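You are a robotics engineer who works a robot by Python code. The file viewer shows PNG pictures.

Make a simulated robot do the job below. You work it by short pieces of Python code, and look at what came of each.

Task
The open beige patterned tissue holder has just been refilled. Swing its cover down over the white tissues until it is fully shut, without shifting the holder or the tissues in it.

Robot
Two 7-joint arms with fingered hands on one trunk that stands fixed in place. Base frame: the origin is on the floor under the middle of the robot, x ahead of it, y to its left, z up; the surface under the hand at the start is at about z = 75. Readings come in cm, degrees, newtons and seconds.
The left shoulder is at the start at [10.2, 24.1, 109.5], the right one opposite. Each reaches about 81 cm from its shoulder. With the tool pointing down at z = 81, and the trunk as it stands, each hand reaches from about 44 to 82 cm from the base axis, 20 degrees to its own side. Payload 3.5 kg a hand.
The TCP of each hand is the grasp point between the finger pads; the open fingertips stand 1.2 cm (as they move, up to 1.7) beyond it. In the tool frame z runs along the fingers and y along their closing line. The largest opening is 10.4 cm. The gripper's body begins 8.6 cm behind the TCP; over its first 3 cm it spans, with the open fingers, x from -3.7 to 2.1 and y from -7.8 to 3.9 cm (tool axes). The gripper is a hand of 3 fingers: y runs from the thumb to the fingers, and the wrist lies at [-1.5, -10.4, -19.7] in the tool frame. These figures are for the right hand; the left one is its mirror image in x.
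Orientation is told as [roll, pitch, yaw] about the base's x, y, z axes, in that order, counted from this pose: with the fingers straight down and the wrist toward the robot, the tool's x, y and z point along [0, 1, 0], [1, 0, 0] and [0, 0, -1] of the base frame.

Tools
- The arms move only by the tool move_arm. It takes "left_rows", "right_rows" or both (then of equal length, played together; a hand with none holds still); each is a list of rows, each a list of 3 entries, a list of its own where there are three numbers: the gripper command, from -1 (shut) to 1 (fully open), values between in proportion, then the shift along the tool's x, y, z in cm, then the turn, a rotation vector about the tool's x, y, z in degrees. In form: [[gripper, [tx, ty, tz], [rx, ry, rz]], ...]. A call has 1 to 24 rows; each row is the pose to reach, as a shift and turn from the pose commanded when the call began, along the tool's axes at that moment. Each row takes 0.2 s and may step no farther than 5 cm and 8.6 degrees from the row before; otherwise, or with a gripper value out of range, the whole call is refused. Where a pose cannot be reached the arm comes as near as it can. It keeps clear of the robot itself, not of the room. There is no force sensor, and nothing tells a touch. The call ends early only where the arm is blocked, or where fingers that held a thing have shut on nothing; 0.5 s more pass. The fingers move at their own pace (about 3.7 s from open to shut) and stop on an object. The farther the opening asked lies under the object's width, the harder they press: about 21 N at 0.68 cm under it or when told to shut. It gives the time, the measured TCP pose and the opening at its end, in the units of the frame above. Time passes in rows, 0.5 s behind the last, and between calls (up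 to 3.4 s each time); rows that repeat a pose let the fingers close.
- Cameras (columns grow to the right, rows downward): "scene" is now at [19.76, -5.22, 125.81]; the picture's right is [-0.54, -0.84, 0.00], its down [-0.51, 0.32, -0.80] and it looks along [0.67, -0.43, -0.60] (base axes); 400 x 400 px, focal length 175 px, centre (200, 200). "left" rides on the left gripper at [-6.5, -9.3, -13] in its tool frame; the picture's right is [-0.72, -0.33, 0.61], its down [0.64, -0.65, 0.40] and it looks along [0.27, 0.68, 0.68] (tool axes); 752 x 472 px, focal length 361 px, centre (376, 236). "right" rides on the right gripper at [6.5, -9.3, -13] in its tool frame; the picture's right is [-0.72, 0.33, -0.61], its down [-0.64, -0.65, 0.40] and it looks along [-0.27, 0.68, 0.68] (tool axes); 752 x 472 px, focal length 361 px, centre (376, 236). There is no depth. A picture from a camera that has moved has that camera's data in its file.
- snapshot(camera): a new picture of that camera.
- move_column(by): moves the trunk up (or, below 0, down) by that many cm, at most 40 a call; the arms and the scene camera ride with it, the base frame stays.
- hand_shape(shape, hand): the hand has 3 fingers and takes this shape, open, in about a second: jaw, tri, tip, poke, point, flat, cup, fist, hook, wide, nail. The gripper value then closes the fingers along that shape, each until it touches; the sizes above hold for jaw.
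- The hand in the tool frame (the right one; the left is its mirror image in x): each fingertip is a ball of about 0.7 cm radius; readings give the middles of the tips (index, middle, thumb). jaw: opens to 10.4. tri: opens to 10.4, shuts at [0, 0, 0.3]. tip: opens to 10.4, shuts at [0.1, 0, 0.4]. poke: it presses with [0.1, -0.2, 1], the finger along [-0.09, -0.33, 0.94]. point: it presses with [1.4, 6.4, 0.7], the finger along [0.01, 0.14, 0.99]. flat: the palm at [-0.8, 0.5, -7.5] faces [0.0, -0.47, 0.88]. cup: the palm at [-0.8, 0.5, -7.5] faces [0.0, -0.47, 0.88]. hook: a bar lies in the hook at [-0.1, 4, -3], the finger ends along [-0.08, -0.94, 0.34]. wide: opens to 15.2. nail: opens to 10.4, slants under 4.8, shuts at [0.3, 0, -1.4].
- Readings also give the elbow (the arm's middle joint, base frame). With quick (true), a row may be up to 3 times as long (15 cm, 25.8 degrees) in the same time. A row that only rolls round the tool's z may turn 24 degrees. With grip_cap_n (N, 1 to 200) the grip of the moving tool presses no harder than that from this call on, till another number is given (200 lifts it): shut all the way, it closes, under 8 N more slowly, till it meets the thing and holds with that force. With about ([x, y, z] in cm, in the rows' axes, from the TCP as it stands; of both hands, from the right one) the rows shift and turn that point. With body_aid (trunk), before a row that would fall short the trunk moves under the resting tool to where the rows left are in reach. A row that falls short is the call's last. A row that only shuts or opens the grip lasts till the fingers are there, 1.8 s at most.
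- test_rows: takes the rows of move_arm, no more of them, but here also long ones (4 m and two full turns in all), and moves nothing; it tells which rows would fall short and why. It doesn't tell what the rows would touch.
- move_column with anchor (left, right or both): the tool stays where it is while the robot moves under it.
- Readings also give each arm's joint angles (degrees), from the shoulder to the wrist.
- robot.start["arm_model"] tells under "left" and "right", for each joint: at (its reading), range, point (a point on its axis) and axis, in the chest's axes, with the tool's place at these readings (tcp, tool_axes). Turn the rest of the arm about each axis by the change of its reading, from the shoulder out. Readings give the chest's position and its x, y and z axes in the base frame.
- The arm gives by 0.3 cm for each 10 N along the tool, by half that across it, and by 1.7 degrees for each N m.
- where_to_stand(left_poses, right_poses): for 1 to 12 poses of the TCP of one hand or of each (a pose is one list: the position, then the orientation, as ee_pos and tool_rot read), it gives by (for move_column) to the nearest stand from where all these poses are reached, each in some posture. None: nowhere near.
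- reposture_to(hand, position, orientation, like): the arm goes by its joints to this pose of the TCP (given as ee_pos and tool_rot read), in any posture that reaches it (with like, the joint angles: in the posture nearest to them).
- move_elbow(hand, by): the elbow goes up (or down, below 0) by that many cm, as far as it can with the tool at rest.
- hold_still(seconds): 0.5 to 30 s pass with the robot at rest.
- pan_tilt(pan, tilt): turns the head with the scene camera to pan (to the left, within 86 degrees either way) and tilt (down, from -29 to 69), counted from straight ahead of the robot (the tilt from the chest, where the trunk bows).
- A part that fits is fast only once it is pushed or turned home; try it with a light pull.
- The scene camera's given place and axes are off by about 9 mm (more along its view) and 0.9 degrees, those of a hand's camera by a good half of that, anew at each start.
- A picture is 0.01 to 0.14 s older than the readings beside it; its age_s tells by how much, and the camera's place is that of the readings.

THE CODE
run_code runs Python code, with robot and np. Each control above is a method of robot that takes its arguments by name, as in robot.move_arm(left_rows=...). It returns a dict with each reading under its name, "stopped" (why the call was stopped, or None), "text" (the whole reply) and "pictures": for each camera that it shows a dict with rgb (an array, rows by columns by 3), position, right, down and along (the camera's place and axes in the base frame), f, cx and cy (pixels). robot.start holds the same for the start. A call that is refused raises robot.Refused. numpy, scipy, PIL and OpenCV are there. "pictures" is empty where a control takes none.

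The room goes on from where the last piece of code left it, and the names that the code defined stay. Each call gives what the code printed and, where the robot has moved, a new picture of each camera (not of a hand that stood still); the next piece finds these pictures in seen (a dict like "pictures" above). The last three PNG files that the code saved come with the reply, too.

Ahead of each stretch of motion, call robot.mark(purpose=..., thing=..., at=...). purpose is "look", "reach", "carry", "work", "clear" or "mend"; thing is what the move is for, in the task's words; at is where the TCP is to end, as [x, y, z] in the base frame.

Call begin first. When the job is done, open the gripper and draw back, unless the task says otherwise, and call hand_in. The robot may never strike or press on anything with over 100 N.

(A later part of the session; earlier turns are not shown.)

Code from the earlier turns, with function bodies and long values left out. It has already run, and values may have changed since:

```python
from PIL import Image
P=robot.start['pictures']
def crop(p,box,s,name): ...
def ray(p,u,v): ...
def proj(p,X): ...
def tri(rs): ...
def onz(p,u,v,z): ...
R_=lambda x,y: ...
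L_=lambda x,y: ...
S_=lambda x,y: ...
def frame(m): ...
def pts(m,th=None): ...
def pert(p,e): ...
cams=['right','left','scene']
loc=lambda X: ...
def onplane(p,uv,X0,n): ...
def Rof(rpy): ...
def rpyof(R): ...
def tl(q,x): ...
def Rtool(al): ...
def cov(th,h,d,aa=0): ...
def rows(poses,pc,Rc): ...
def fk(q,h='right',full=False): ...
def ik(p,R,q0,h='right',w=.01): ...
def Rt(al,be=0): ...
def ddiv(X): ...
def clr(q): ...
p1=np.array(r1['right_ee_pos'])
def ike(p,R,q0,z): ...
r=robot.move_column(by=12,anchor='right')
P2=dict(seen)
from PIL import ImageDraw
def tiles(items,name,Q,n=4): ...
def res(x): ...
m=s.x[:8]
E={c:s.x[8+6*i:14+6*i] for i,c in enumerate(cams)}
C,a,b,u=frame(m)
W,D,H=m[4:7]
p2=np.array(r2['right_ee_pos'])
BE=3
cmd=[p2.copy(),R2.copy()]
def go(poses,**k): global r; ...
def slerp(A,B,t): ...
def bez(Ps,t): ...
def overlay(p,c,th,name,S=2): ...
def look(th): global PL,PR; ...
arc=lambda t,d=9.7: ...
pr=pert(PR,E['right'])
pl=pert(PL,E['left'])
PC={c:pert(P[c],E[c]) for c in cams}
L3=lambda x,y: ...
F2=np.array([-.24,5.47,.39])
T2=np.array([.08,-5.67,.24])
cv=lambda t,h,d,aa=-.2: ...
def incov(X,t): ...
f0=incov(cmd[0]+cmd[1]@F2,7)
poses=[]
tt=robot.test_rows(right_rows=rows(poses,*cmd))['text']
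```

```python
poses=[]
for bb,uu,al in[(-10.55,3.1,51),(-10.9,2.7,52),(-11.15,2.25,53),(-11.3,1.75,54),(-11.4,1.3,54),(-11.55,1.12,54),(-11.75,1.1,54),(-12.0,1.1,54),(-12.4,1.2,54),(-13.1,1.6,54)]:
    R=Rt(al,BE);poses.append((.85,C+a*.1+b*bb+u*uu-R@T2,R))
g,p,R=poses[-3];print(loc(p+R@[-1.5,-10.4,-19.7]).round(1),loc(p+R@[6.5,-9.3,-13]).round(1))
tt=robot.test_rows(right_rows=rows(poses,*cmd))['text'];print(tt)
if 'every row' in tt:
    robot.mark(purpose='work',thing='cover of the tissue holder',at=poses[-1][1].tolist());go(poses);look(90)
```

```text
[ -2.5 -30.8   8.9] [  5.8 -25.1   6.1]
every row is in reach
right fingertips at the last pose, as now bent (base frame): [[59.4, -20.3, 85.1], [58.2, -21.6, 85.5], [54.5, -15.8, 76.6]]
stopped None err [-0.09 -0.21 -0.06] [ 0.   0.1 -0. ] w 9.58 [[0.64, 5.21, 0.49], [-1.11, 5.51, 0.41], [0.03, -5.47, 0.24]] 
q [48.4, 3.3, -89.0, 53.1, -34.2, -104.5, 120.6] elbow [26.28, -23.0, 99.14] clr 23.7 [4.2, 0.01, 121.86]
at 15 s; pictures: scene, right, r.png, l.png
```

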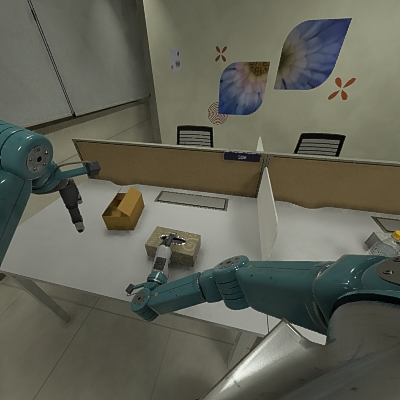

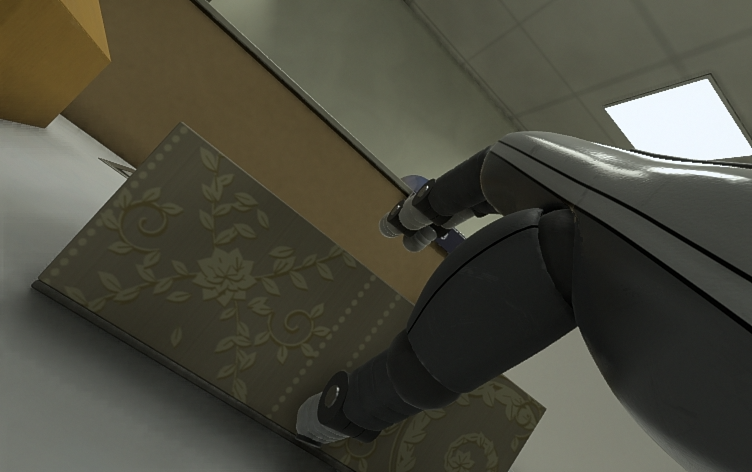

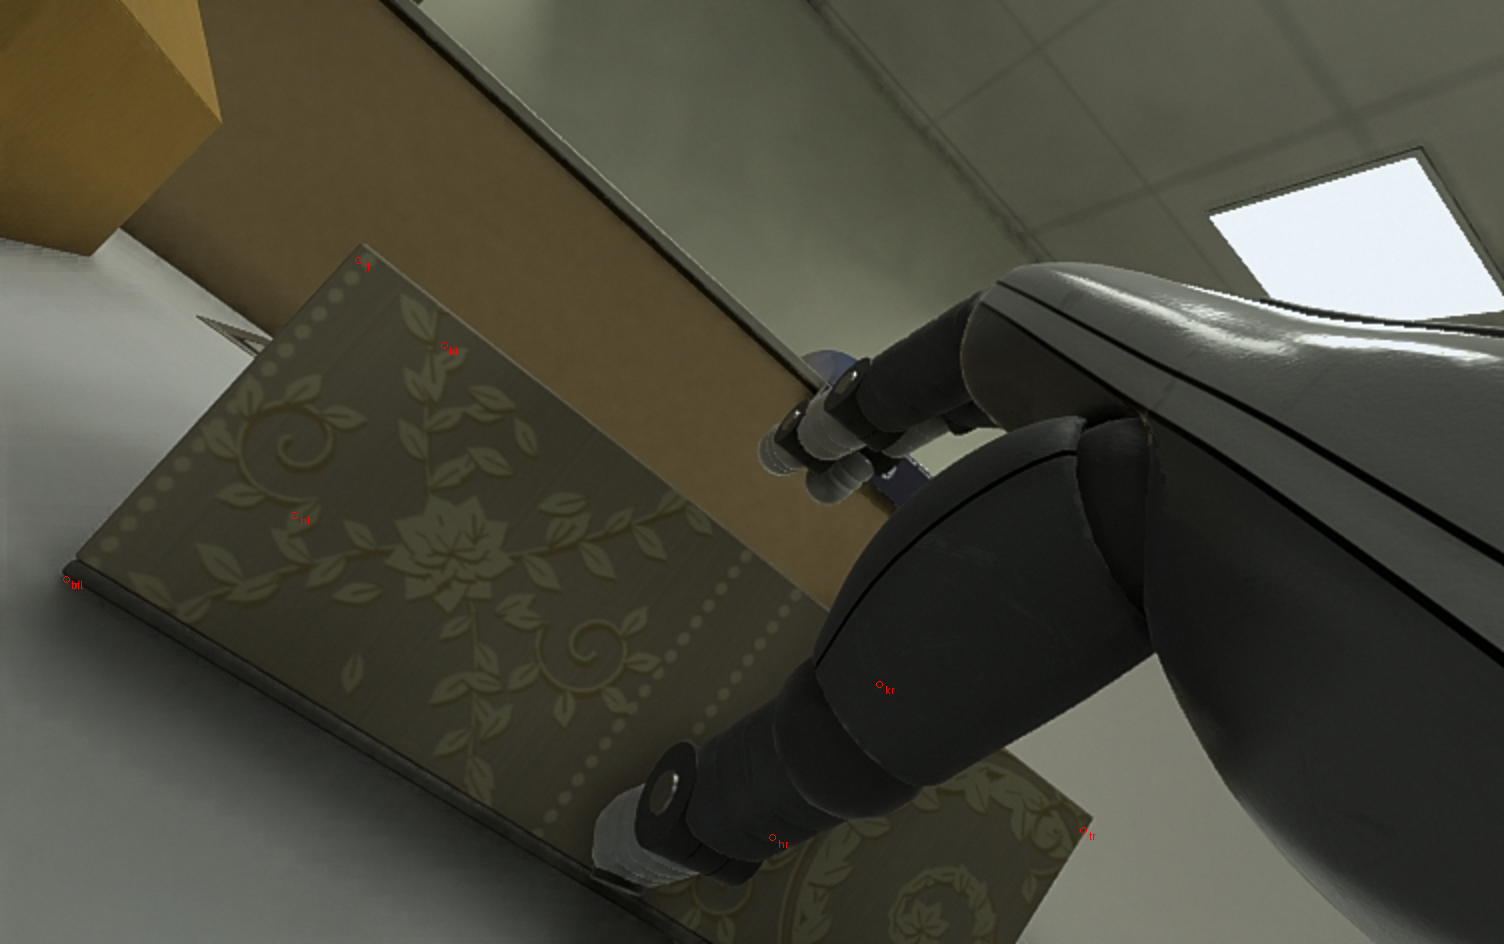

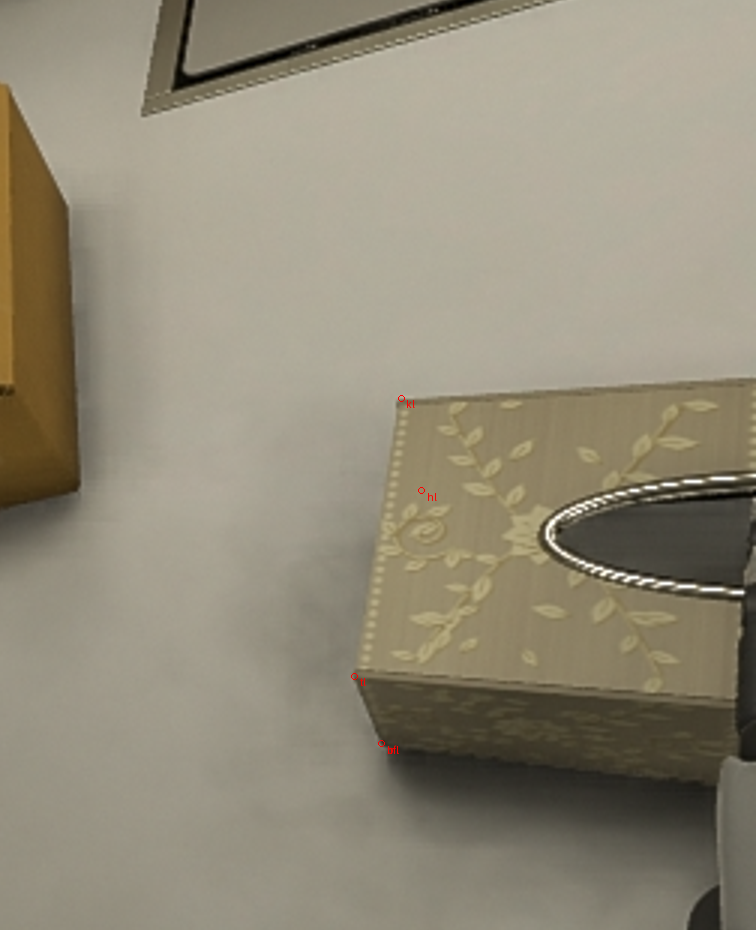

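```python
ims=[robot.snapshot(camera='right')['pictures']['right']['rgb'].astype(float) for _ in range(4)]
im=np.mean(ims,0);im=(np.clip(im/110,0,1)**.7*255).astype(np.uint8)
crop({'rgb':im},(20,255,130,345),10,'a.png');crop({'rgb':im},(180,360,370,472),6,'b.png')
pr=pert(PR,E['right'])
for n,q in[('base',(61,572)),('rim',(76,556)),('top l',(362,243)),('top r',(1093,818))]: print(n,loc(onplane(pr,np.array(q)/2,C-b*D,b)).round(2))
```

```text
base [ 10.16 -11.14   0.05]
rim [ 10.16 -11.14   0.38]
top l [ 10.19 -11.14   7.28]
top r [-10.08 -11.14   7.36]
at 15 s; pictures: a.png, b.png
```

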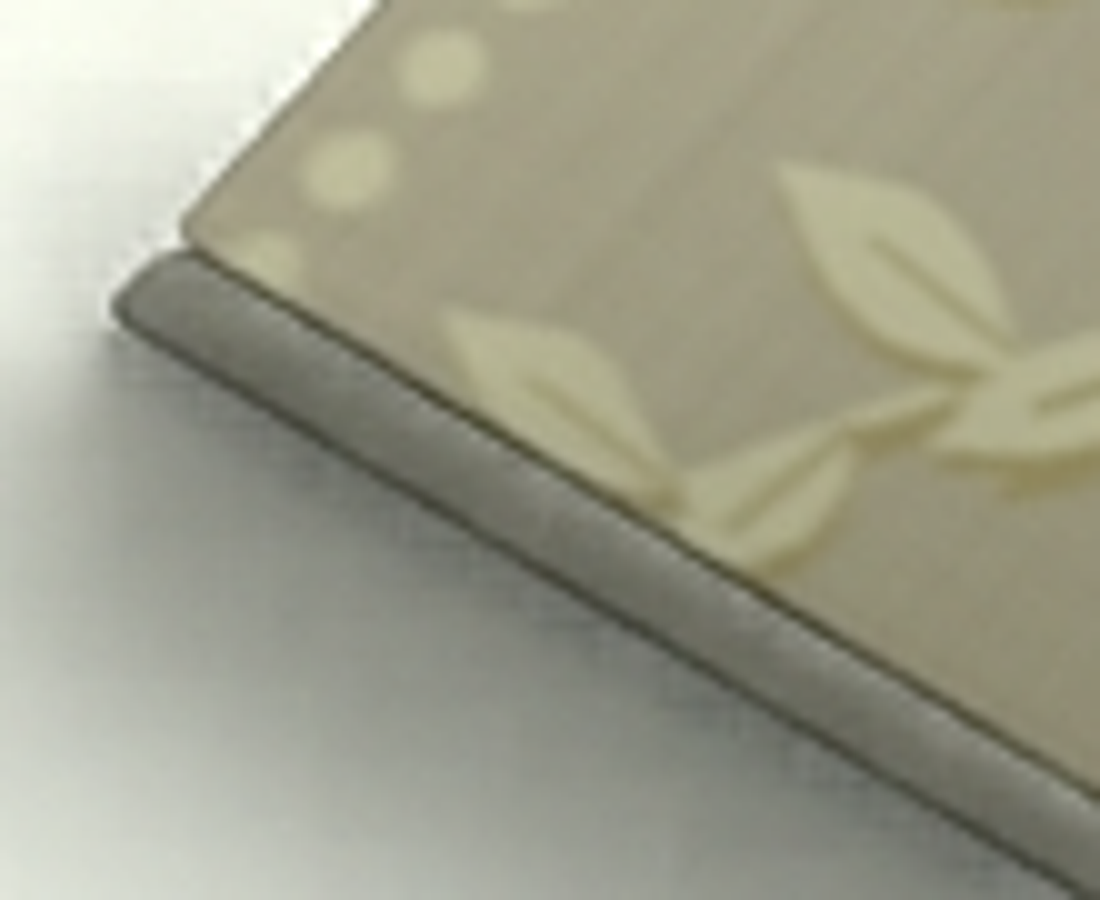

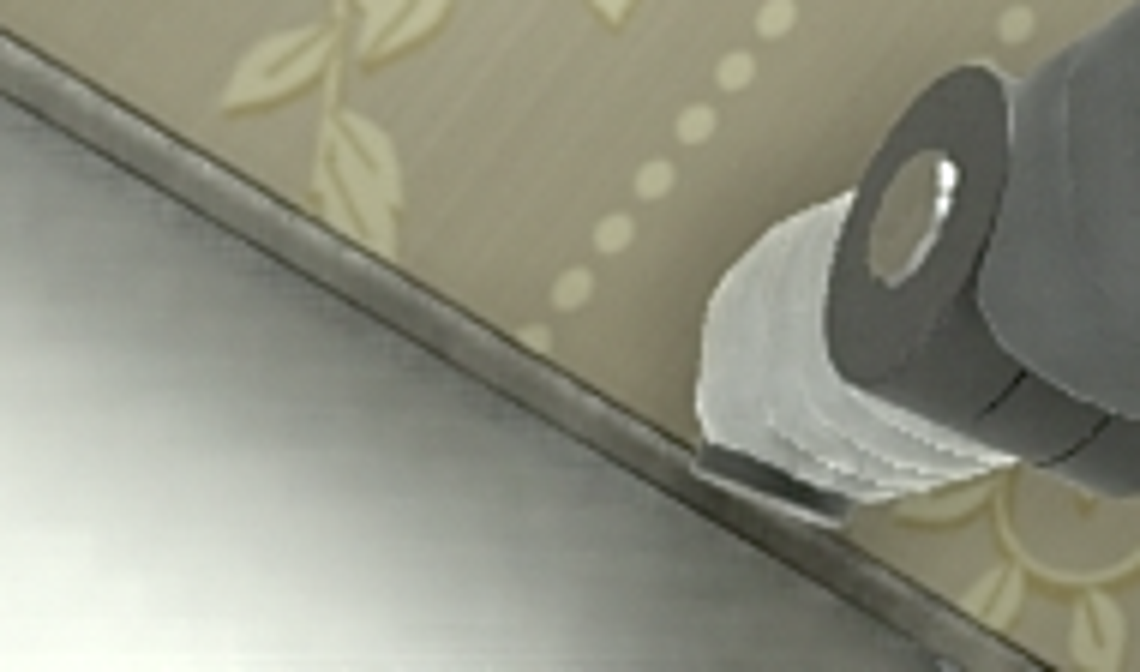

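```python
ps,Rs0=cmd[0].copy(),cmd[1].copy();pe=ps-b*4+u*13
poses=[(min(1,.85+.3*t),bez([ps,ps-b*3+u*4,pe],t),Rs0) for t in(.12,.3,.5,.7,.88,1)]
q,e=ik(pe,Rs0,np.array(r['right_joint angles']));print(q.round(0),e,clr(q))
tt=robot.test_rows(right_rows=rows(poses,*cmd))['text'];print(tt)
if 'every row' in tt and clr(q)>12:
    robot.mark(purpose='clear',thing='cover of the tissue holder',at=pe.tolist());go(poses);look(90)
    S=robot.snapshot(camera='scene')['pictures']['scene']
    A=Image.fromarray(np.hstack([P2['scene']['rgb'][130:290,90:290],S['rgb'][130:290,90:290]]));A.resize((A.width*4,A.height*4),Image.BICUBIC).save('s.png')
```

```text
[  46.    8.  -73.   87.  -53. -115.   89.] 0.029203721120502374 21.136912177671555
every row is in reach
right fingertips at the last pose, as now bent (base frame): [[56.7, -17.3, 98.1], [55.6, -18.6, 98.5], [52.0, -13.0, 89.6]]
stopped None err [-0.14 -0.15 -0.04] [-0.1 -0.  -0. ] w 9.87 [[0.61, 5.84, 0.28], [-1.11, 5.94, 0.4], [0.06, -5.95, 0.26]] 
q [44.3, 8.3, -71.2, 87.2, -54.4, -114.2, 88.1] elbow [25.74, -25.4, 98.34] clr 21.5 [4.22, 0.01, 121.83]
at 16 s; pictures: scene, right, r.png, l.png, s.png
```

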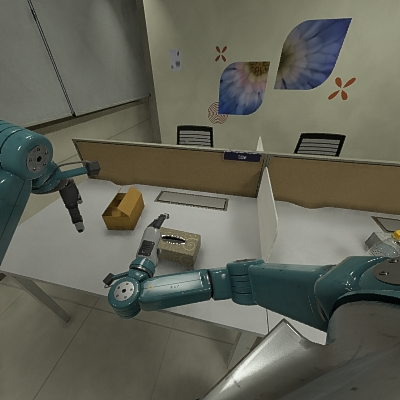

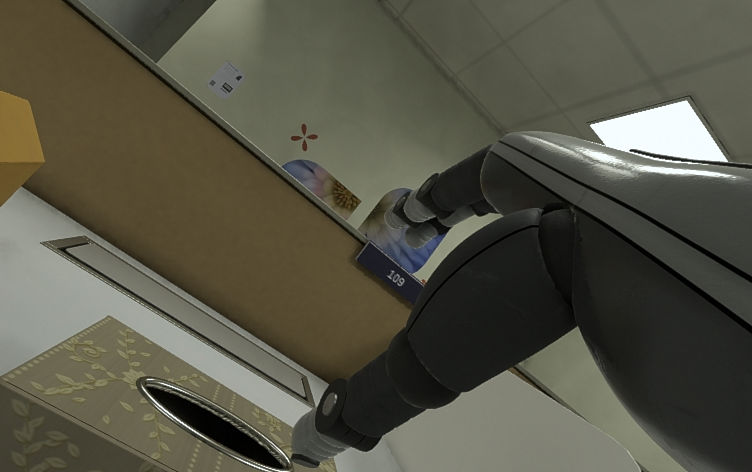

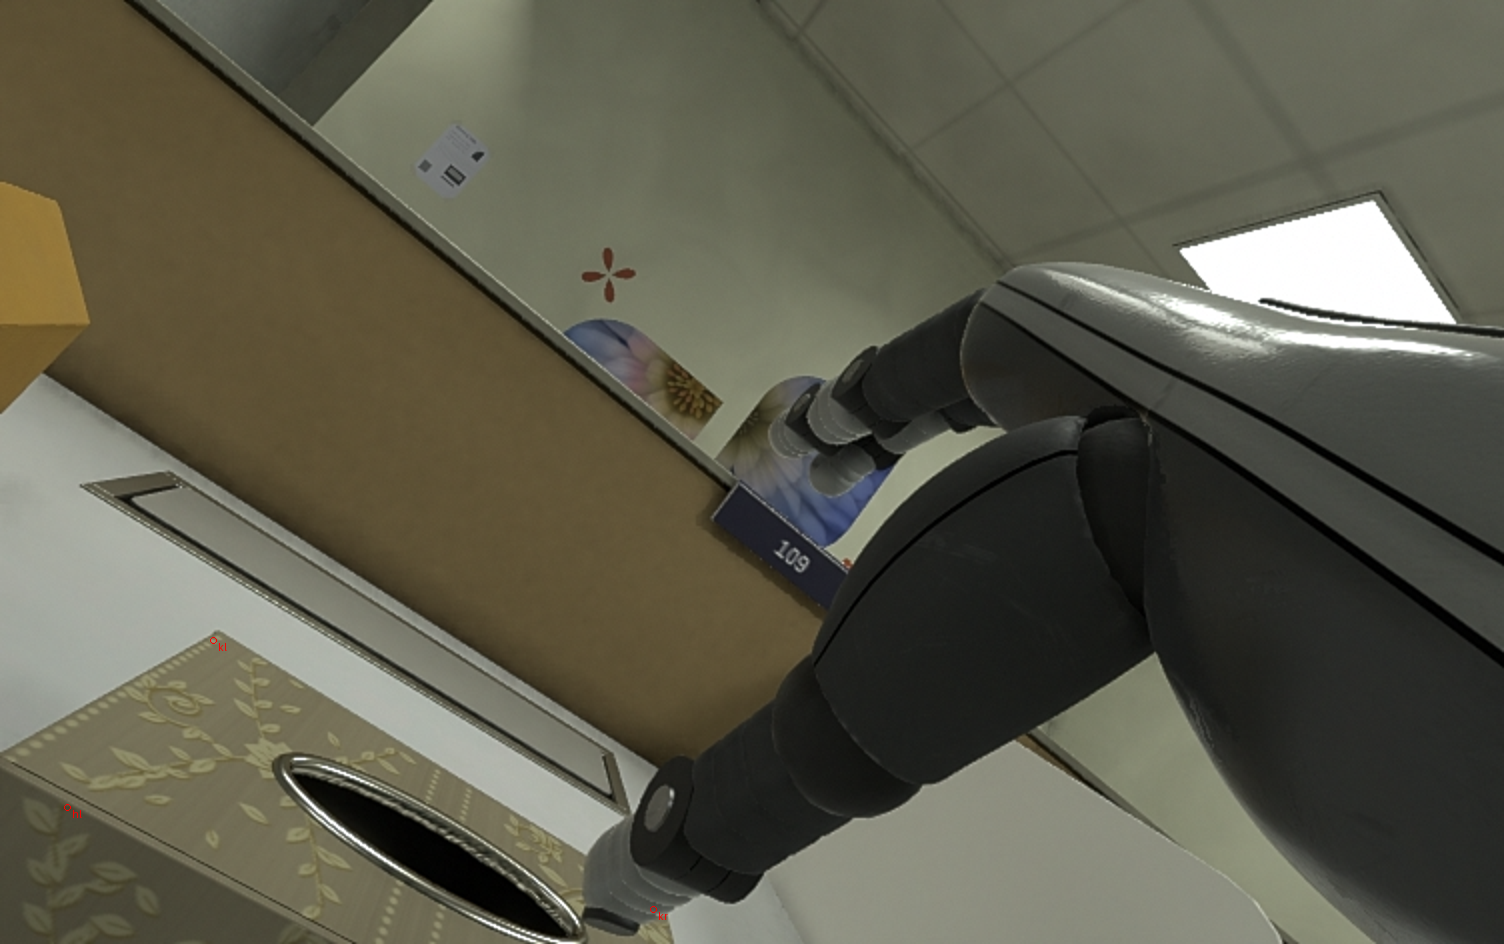

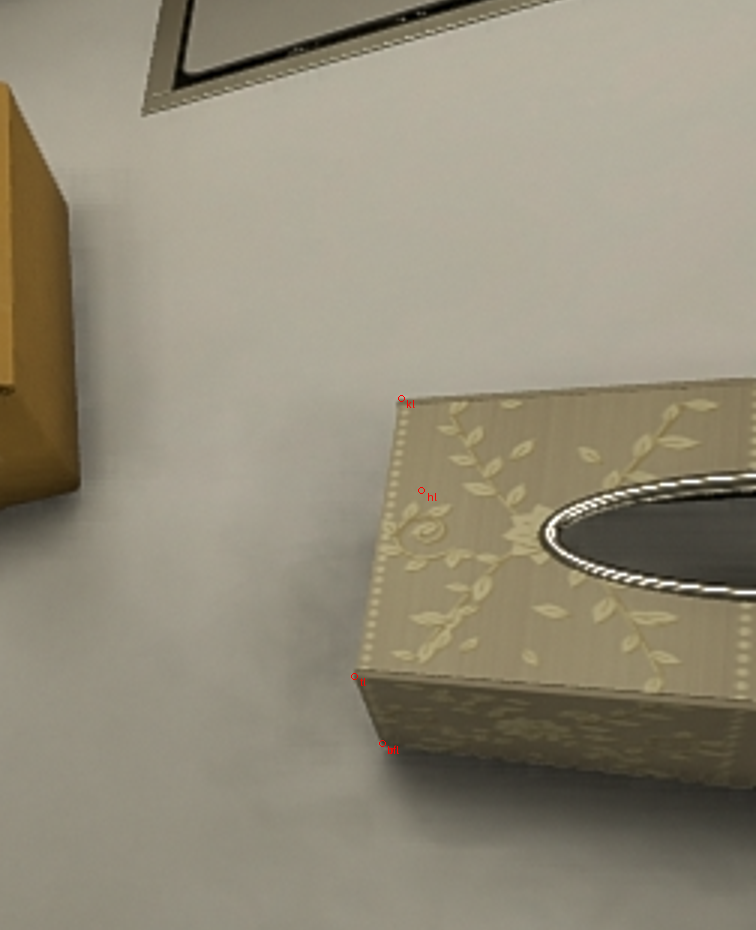

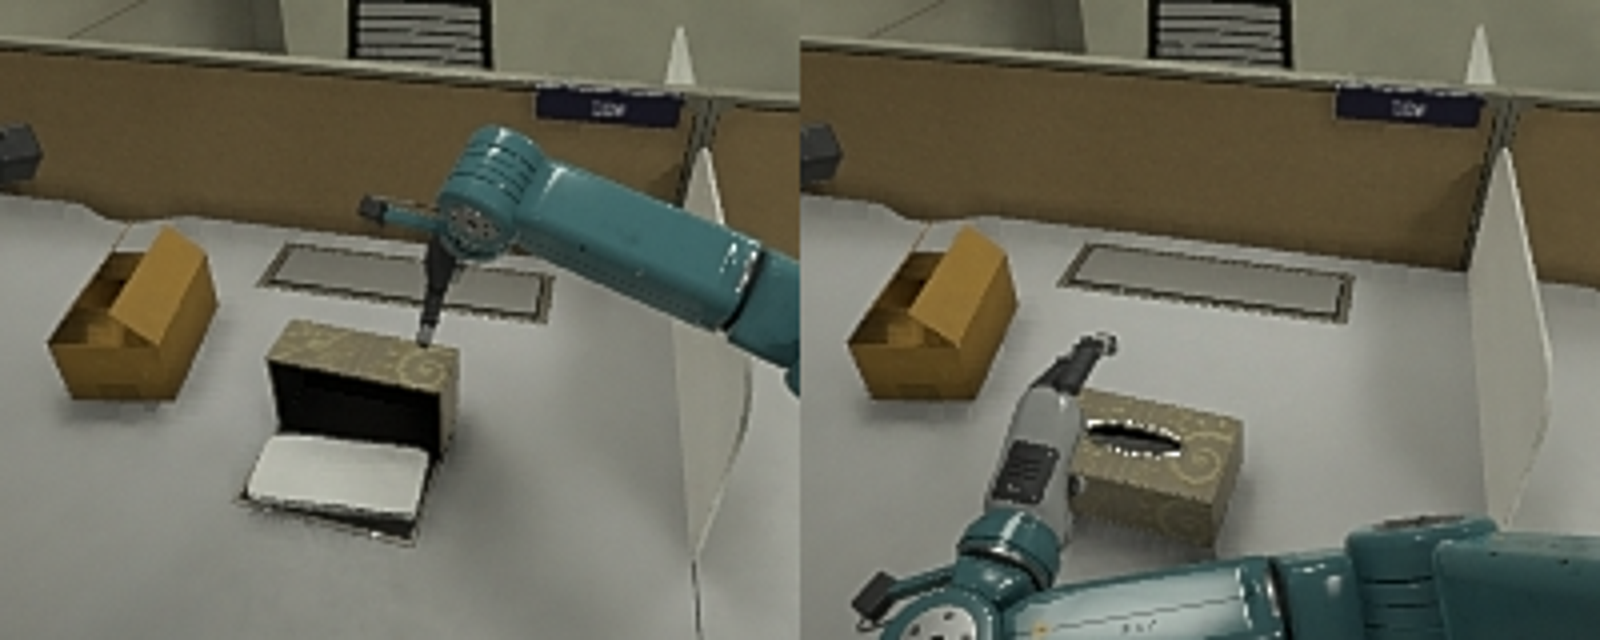

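Request:
hand_in()

```text
Handed in.
```

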